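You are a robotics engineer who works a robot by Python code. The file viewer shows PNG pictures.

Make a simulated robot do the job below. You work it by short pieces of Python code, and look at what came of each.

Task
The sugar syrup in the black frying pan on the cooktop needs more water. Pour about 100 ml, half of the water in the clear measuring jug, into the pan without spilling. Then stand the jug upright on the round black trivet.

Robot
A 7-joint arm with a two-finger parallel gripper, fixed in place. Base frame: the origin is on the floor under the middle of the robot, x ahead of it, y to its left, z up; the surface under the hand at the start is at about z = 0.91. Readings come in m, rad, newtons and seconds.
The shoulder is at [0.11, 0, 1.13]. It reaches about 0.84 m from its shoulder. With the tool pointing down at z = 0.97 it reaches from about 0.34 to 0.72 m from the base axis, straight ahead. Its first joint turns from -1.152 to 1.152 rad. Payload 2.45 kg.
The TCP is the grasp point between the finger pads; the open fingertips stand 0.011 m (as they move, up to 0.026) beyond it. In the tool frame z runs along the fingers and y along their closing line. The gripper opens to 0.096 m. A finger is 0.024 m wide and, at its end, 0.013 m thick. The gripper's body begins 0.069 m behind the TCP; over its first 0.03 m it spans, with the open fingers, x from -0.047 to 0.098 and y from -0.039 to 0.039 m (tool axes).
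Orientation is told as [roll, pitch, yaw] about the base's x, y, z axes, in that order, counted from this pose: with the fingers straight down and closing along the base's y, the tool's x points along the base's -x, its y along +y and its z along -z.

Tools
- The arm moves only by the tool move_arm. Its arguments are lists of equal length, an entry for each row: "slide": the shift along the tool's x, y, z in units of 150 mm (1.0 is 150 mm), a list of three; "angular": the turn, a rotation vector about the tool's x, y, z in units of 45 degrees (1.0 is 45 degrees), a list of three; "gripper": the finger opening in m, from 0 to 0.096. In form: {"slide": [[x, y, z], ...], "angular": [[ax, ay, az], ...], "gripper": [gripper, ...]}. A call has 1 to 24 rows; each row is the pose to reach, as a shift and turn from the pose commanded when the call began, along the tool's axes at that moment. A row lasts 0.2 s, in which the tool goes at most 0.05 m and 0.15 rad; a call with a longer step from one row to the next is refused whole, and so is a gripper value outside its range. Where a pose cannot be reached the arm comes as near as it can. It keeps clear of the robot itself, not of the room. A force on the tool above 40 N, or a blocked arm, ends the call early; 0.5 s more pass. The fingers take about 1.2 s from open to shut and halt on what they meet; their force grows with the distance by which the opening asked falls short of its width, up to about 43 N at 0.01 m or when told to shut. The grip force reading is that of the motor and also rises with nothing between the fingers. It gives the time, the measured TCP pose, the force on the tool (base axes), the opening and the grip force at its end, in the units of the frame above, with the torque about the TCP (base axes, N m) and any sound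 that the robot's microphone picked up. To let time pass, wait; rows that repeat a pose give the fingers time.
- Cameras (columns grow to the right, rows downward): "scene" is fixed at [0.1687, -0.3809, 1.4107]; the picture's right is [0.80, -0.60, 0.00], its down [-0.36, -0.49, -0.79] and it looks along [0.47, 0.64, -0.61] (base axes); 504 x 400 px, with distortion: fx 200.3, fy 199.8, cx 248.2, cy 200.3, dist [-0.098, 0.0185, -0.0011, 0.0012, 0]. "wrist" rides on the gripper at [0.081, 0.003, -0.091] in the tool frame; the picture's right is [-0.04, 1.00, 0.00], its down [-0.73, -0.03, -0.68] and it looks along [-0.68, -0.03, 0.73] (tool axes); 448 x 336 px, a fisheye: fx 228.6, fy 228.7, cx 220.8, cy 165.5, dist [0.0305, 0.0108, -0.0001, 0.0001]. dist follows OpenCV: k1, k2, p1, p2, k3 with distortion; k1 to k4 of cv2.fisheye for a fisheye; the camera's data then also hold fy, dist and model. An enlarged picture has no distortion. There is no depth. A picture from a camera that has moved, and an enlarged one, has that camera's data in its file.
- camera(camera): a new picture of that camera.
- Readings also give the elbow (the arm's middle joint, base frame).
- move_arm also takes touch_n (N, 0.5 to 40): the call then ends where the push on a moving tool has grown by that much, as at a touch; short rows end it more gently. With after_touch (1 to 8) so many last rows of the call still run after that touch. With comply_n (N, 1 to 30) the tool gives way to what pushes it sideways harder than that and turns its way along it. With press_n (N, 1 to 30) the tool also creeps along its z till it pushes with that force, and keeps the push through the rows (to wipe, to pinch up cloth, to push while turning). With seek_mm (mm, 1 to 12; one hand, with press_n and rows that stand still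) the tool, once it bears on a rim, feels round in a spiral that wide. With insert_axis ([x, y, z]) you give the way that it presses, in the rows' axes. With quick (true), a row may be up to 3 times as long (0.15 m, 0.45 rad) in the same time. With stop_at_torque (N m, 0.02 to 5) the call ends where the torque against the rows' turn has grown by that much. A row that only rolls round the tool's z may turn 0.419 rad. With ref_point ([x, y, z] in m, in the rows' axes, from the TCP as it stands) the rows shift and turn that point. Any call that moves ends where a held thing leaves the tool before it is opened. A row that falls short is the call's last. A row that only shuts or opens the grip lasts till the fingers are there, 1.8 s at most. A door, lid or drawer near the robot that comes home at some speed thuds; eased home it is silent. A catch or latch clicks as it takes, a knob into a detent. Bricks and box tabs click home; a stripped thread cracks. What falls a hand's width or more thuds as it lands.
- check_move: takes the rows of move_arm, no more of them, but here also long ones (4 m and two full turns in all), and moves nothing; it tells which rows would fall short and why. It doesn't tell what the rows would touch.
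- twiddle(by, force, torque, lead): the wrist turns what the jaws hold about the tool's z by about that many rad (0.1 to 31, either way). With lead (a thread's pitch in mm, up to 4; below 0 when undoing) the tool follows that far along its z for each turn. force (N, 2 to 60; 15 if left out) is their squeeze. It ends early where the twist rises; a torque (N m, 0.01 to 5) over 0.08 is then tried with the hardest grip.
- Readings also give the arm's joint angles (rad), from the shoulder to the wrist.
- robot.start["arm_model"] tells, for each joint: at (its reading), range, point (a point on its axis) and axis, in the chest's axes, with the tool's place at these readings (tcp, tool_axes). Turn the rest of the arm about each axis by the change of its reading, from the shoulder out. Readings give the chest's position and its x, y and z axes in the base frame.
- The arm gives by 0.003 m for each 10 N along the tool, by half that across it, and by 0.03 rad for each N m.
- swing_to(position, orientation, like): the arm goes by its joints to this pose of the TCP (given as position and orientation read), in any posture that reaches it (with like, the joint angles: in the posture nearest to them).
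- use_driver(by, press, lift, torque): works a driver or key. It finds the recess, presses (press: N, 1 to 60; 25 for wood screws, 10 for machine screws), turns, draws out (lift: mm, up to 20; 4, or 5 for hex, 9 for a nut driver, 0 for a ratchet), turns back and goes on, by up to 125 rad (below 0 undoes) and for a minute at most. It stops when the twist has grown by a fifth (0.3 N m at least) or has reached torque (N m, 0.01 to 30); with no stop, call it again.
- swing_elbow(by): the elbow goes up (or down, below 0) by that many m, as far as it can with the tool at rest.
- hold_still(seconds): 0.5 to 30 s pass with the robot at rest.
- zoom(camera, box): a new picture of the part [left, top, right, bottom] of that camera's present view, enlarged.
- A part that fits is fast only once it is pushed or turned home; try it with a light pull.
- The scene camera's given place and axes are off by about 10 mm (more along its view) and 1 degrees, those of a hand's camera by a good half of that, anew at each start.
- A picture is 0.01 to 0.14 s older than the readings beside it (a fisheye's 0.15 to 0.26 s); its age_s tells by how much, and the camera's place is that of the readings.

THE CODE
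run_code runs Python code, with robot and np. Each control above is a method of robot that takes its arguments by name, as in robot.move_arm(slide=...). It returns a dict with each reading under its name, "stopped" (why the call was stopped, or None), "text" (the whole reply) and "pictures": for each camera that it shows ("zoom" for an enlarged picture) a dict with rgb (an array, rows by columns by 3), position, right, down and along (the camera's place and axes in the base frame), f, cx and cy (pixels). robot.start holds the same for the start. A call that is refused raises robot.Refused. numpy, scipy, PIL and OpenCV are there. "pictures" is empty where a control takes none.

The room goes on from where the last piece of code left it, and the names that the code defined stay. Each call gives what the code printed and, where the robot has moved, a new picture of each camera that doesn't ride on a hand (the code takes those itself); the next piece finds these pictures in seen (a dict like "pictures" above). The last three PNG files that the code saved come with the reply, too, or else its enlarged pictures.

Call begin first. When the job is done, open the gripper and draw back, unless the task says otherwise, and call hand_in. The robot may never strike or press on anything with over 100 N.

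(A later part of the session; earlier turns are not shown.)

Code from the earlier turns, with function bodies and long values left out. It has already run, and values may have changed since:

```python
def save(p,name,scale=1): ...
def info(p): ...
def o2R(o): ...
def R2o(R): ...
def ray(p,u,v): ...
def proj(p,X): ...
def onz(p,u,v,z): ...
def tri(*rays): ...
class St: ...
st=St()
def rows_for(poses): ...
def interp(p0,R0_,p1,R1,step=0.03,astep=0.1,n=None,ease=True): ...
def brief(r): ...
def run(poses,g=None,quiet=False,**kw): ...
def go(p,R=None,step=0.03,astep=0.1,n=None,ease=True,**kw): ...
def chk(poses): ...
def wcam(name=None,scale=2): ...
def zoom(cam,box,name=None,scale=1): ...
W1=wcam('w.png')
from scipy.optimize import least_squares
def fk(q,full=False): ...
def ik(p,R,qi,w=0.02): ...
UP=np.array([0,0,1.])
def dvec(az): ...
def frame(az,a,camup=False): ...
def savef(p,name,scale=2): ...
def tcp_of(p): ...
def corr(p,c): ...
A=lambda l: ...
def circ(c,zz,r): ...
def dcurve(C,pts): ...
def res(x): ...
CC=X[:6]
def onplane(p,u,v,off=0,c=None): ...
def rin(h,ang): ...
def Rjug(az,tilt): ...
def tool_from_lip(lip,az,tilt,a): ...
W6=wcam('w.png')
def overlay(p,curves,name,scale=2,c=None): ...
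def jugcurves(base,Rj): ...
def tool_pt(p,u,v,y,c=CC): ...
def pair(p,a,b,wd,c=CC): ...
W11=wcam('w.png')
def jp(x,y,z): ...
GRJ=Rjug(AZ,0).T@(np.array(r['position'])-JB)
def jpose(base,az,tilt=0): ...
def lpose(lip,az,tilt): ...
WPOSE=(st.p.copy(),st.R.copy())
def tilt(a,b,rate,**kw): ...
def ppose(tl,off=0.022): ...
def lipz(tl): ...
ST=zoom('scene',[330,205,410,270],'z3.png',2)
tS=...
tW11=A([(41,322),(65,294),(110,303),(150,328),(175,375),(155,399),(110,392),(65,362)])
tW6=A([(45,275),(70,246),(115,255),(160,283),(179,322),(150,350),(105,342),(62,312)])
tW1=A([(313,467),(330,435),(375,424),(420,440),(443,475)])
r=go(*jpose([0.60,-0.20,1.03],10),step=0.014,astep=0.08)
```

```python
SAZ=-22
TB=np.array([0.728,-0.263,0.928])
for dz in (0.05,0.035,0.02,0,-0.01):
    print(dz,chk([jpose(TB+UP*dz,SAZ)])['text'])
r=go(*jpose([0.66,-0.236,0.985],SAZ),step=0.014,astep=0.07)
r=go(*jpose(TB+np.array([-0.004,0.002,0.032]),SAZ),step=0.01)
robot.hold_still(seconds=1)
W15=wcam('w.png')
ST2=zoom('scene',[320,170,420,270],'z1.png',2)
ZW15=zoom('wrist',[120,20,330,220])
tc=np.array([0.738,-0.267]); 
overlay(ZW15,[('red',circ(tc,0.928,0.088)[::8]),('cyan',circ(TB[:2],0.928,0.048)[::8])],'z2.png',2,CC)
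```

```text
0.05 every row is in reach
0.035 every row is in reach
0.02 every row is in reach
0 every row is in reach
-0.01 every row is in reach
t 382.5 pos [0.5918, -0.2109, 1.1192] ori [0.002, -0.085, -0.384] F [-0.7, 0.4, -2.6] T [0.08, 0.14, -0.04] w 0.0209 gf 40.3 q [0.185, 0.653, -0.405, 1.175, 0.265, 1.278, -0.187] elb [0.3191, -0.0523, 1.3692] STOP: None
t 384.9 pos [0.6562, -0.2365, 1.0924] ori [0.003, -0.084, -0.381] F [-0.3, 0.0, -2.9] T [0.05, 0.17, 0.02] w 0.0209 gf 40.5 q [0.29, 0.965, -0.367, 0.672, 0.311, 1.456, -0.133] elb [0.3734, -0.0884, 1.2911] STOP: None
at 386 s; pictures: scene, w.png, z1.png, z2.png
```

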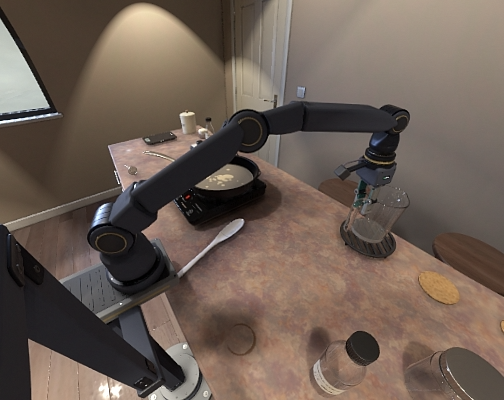

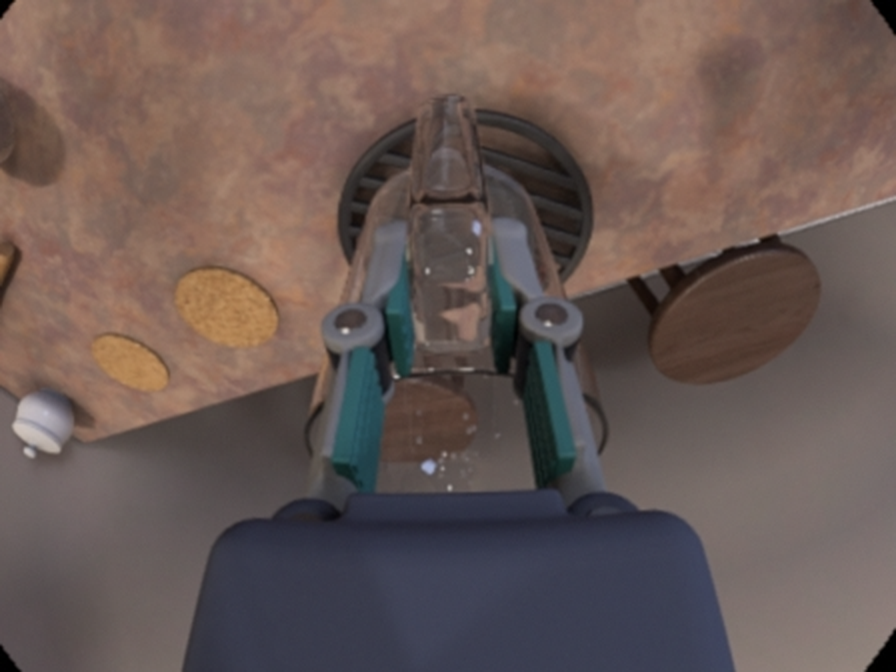

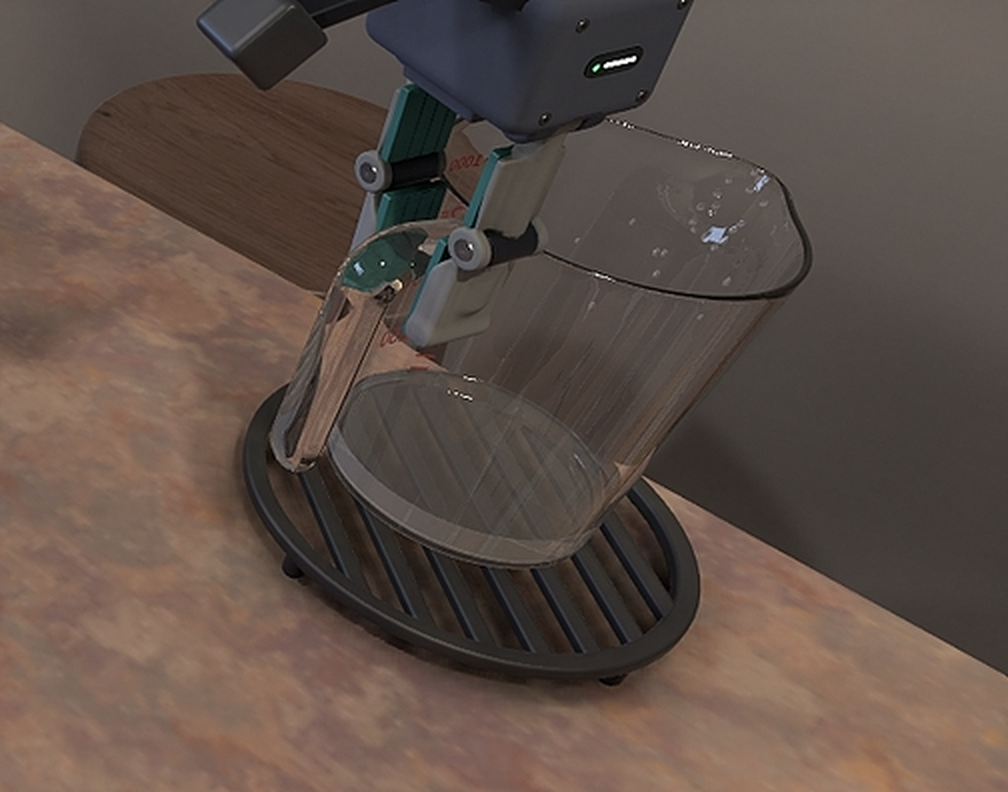

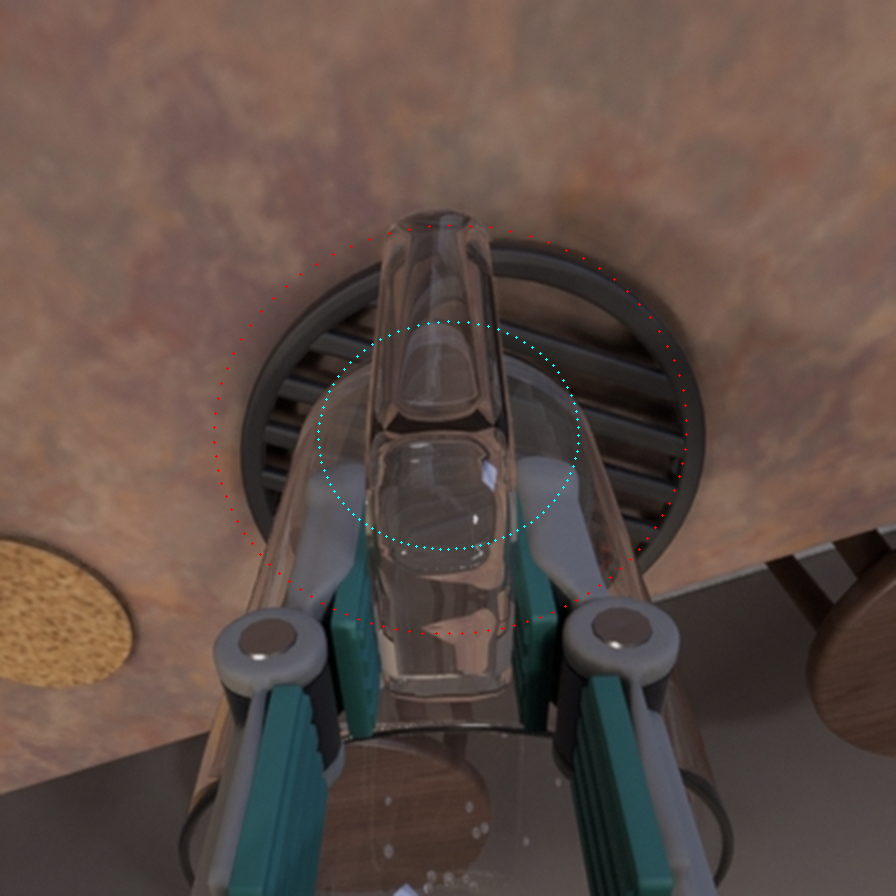

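```python
TB=np.array([0.742,-0.2595,0.928])
print(chk([jpose(TB+UP*0.02,SAZ),jpose(TB,SAZ)])['text'])
r=go(*jpose(TB+UP*0.018,SAZ),n=8)
r=robot.hold_still(seconds=1); print(r['mean force'])
r=go(*jpose(TB-UP*0.012,SAZ),n=24,ease=False,touch_n=2.5)
r=robot.hold_still(seconds=3); print(r['text']); print('base z',r['position'][2]-GRJ[2])
ST2=zoom('scene',[320,170,420,270],'z1.png',2)
W16=wcam('w.png')
```

```text
every row is in reach
t 387.9 pos [0.6744, -0.2347, 1.0795] ori [0.001, -0.086, -0.385] F [0.2, 0.3, -2.1] T [0.05, 0.17, 0.0] w 0.0209 gf 40.4 q [0.311, 1.077, -0.354, 0.49, 0.321, 1.515, -0.093] elb [0.391, -0.0995, 1.2614] STOP: None
[0.11, 0.12, -2.59]
time: 392.7
position: [0.6738, -0.235, 1.0626]
orientation: [0.0, -0.093, -0.384]
wrist_force: [-0.2, 0.6, -2.2]
torque: [0.03, 0.07, 0.01]
gripper_width: 0.0209
grasp_force: 41.3
joint angles: [0.295, 1.056, -0.354, 0.59, 0.318, 1.435, -0.108]
elbow: [0.3867, -0.0976, 1.2674]
joints allow a turn about the tool's z of: [3.142, -2.967]
chest position: [0.1099, 0.0003, 1.1294]
chest axes: [[1.0, 0.0, 0.0], [0.0, 1.0, 0.0], [0.0, 0.0, 1.0]]
stopped in row 16: the force on the tool changed by as much as was asked; the commanded pose now lies on the row's line, as far along as the tool got
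time: 395.7
position: [0.675, -0.2348, 1.0628]
orientation: [0.0, -0.088, -0.384]
wrist_force: [0.3, 0.7, -2.0]
mean force: [0.03, -0.06, -2.16]
torque: [0.04, 0.13, -0.02]
gripper_width: 0.0209
grasp_force: 40.8
joint angles: [0.297, 1.065, -0.354, 0.572, 0.318, 1.445, -0.103]
elbow: [0.3889, -0.095, 1.2637]
chest position: [0.1099, 0.0003, 1.1294]
chest axes: [[1.0, 0.0, 0.0], [0.0, 1.0, 0.0], [0.0, 0.0, 1.0]]
base z 0.9293999999999999
at 396 s; pictures: scene, z1.png, w.png
```

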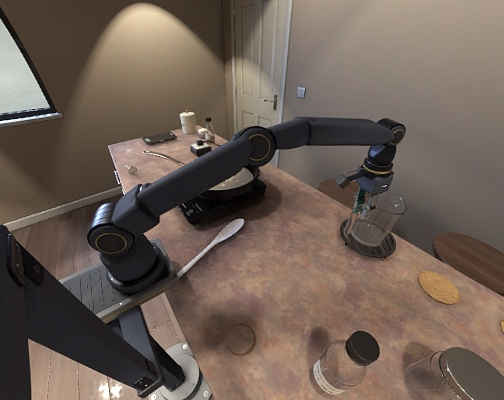

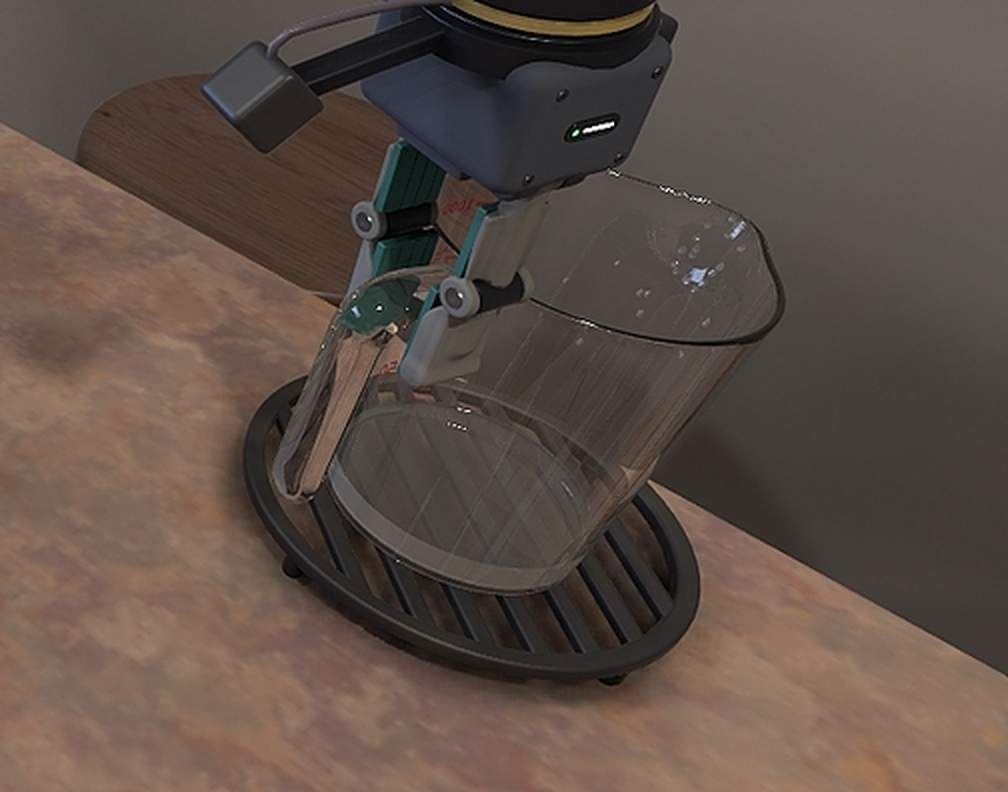

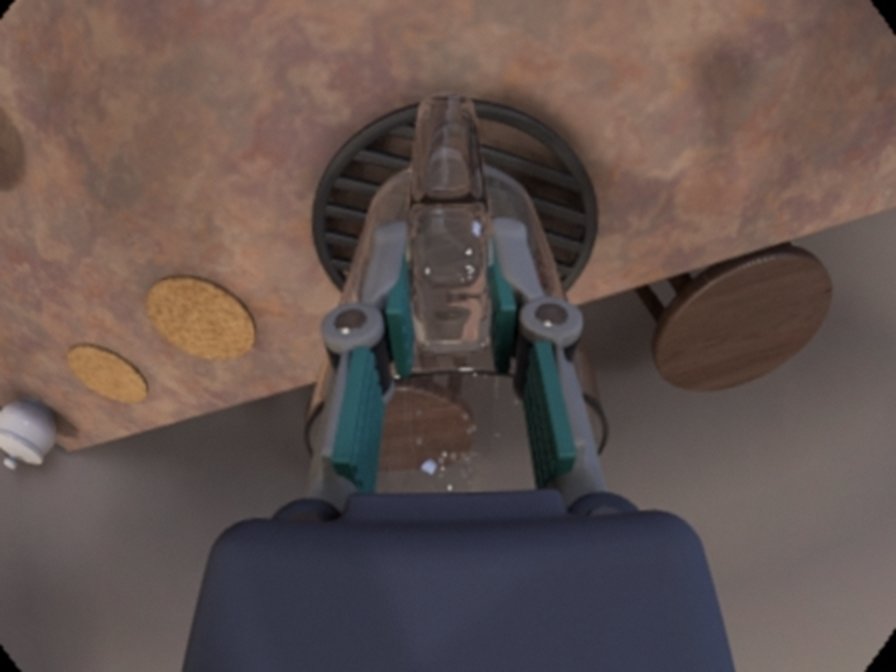

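```python
for i in range(5):
    r=go(st.p-UP*0.001,n=2,quiet=True)
    r=robot.hold_still(seconds=1.5); print(r['position'],r['orientation'],r['mean force'],r['torque'])
    if r['mean force'][2]>-0.7: break
```

```text
[0.6748, -0.2349, 1.0623] [0.001, -0.093, -0.385] [-0.5, 0.21, -0.84] [0.0, 0.02, -0.01]
[0.6748, -0.2349, 1.0623] [0.0, -0.094, -0.385] [-0.28, 0.21, -0.5] [-0.02, -0.04, 0.01]
at 400 s; pictures: scene
```

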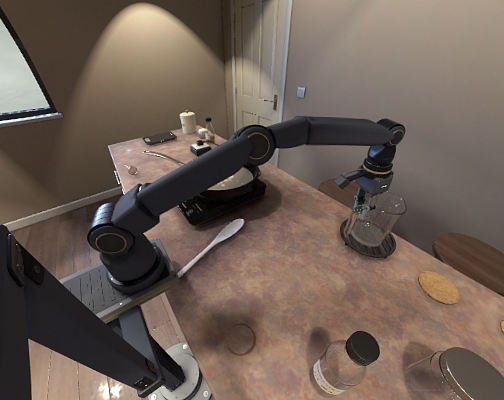

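```python
for g in (0.019,0.027,0.055):
    r=go(st.p,n=1,g=g)
ds=dvec(SAZ)
r=go(st.p-0.015*ds+UP*0.004,n=5)
r=go(st.p-0.05*ds+UP*0.06,step=0.012)
r=go([0.50,-0.16,1.20],frame(SAZ,85),step=0.025,g=0.096)
robot.hold_still(seconds=3)
ST3=zoom('scene',[325,180,420,270],'z1.png',2)
ZW17=zoom('wrist',[160,90,290,240],'z2.png',2)
SP=zoom('scene',[150,130,300,280],'z3.png',2)
```

```text
t 400.3 pos [0.6748, -0.2353, 1.0618] ori [0.0, -0.094, -0.385] F [-0.7, 0.4, 0.3] T [0.03, 0.0, 0.0] w 0.0209 gf 5.0 q [0.293, 1.056, -0.354, 0.593, 0.318, 1.429, -0.106] elb [0.3922, -0.0939, 1.2637] STOP: None
t 401.1 pos [0.6745, -0.2345, 1.0603] ori [0.004, -0.086, -0.384] F [1.2, -0.2, -0.6] T [-0.02, -0.01, 0.01] w 0.0267 gf 0.0 q [0.3, 1.07, -0.351, 0.565, 0.319, 1.449, -0.103] elb [0.3866, -0.0951, 1.2627] STOP: None
t 402.3 pos [0.6745, -0.2345, 1.0603] ori [0.004, -0.086, -0.384] F [0.9, -0.9, 0.1] T [0.02, 0.02, 0.0] w 0.0547 gf 0.0 q [0.3, 1.07, -0.351, 0.565, 0.319, 1.449, -0.103] elb [0.3866, -0.0951, 1.2627] STOP: None
t 403.6 pos [0.6587, -0.2299, 1.066] ori [0.002, -0.086, -0.384] F [0.3, -0.9, 0.5] T [0.0, -0.02, 0.03] w 0.0547 gf 0.0 q [0.267, 0.969, -0.358, 0.761, 0.309, 1.363, -0.131] elb [0.3767, -0.0842, 1.2917] STOP: None
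t 405.8 pos [0.6134, -0.2119, 1.1248] ori [0.004, -0.086, -0.384] F [-0.4, -0.6, 0.3] T [-0.01, -0.01, 0.02] w 0.0547 gf 0.1 q [0.211, 0.728, -0.379, 1.019, 0.265, 1.353, -0.154] elb [0.3358, -0.0596, 1.3522] STOP: None
t 408.1 pos [0.5022, -0.1608, 1.2011] ori [0.002, -0.087, -0.384] F [-0.5, 0.5, 0.2] T [-0.02, 0.05, 0.0] w 0.096 gf 0.0 q [0.063, 0.271, -0.417, 1.471, 0.12, 1.337, -0.103] elb [0.22, -0.0157, 1.4365] STOP: None
at 411 s; pictures: scene, z1.png, z2.png, z3.png
```

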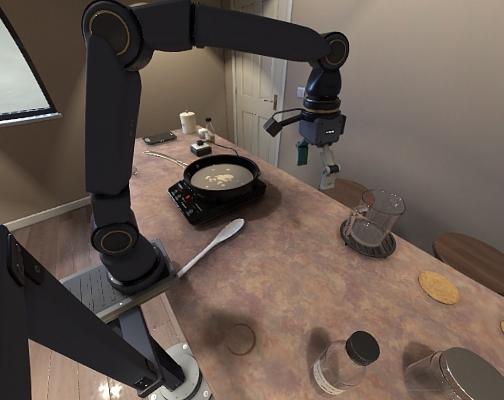

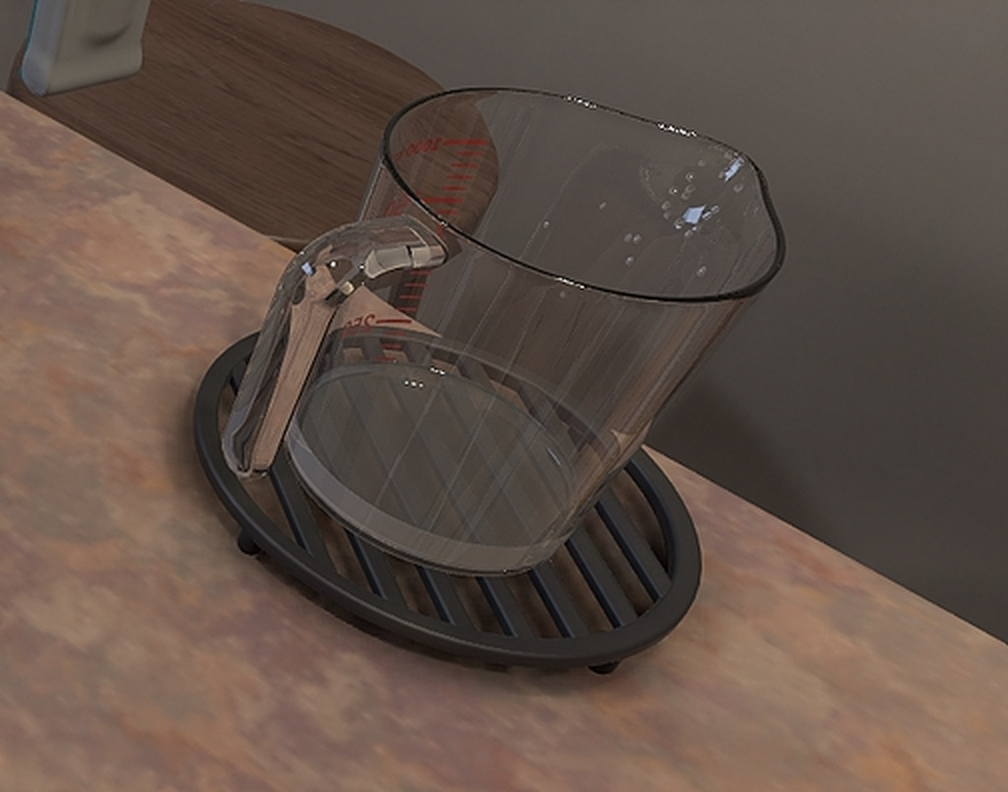

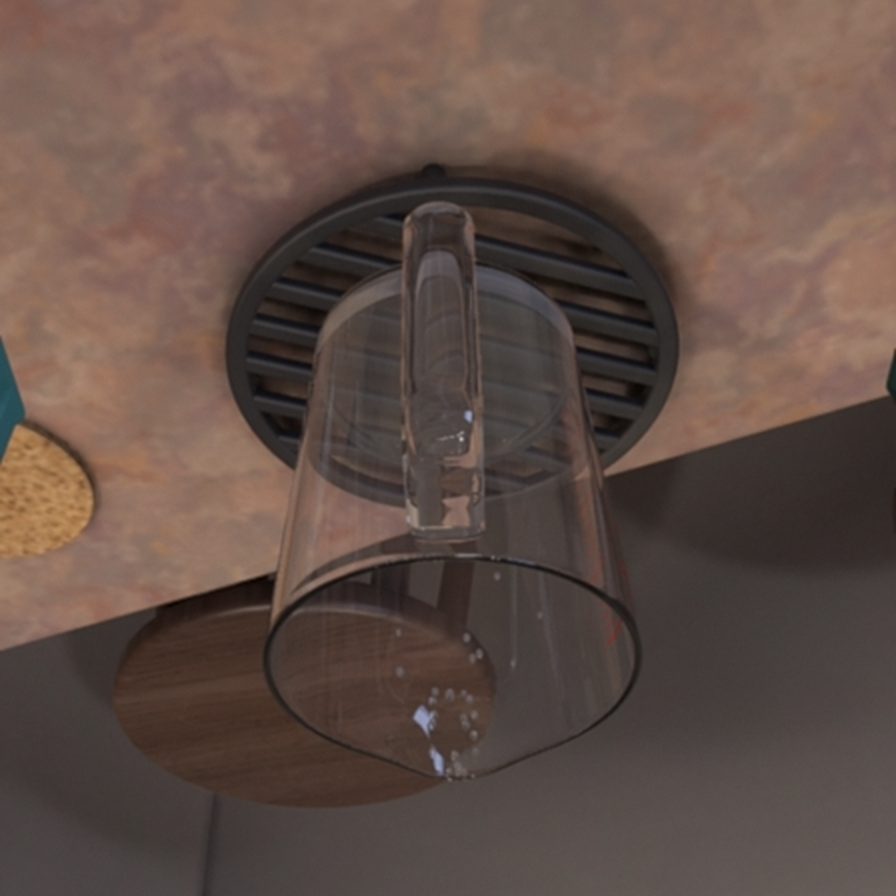

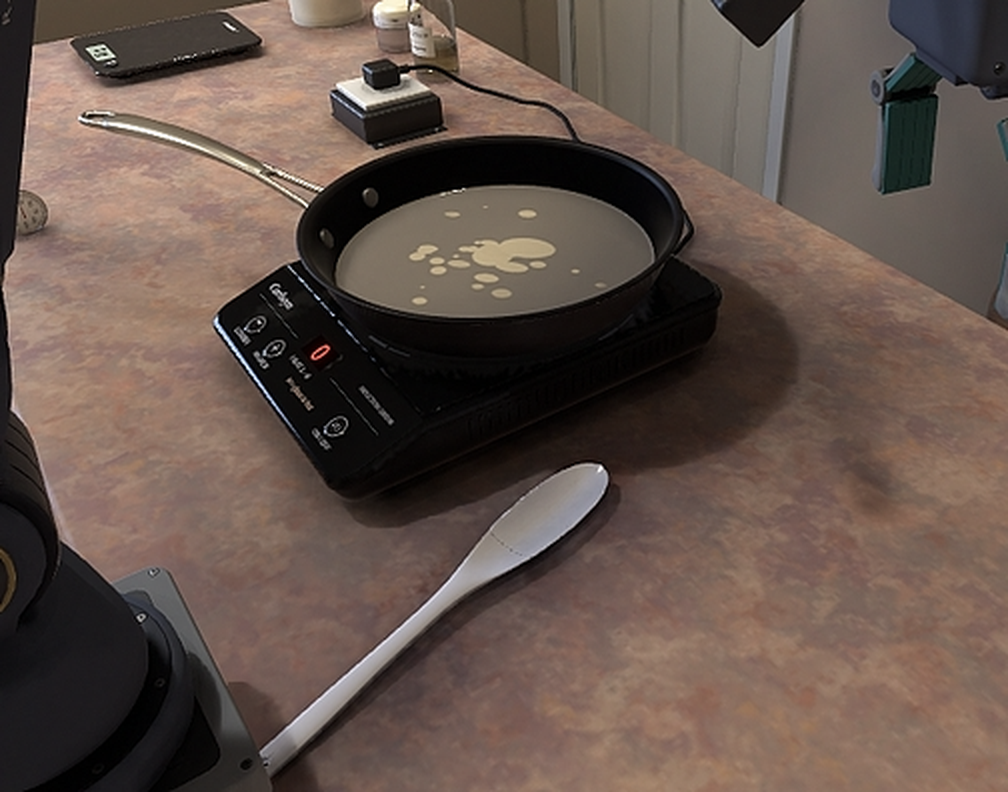

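Request:
hand_in()

```text
Handed in.
```

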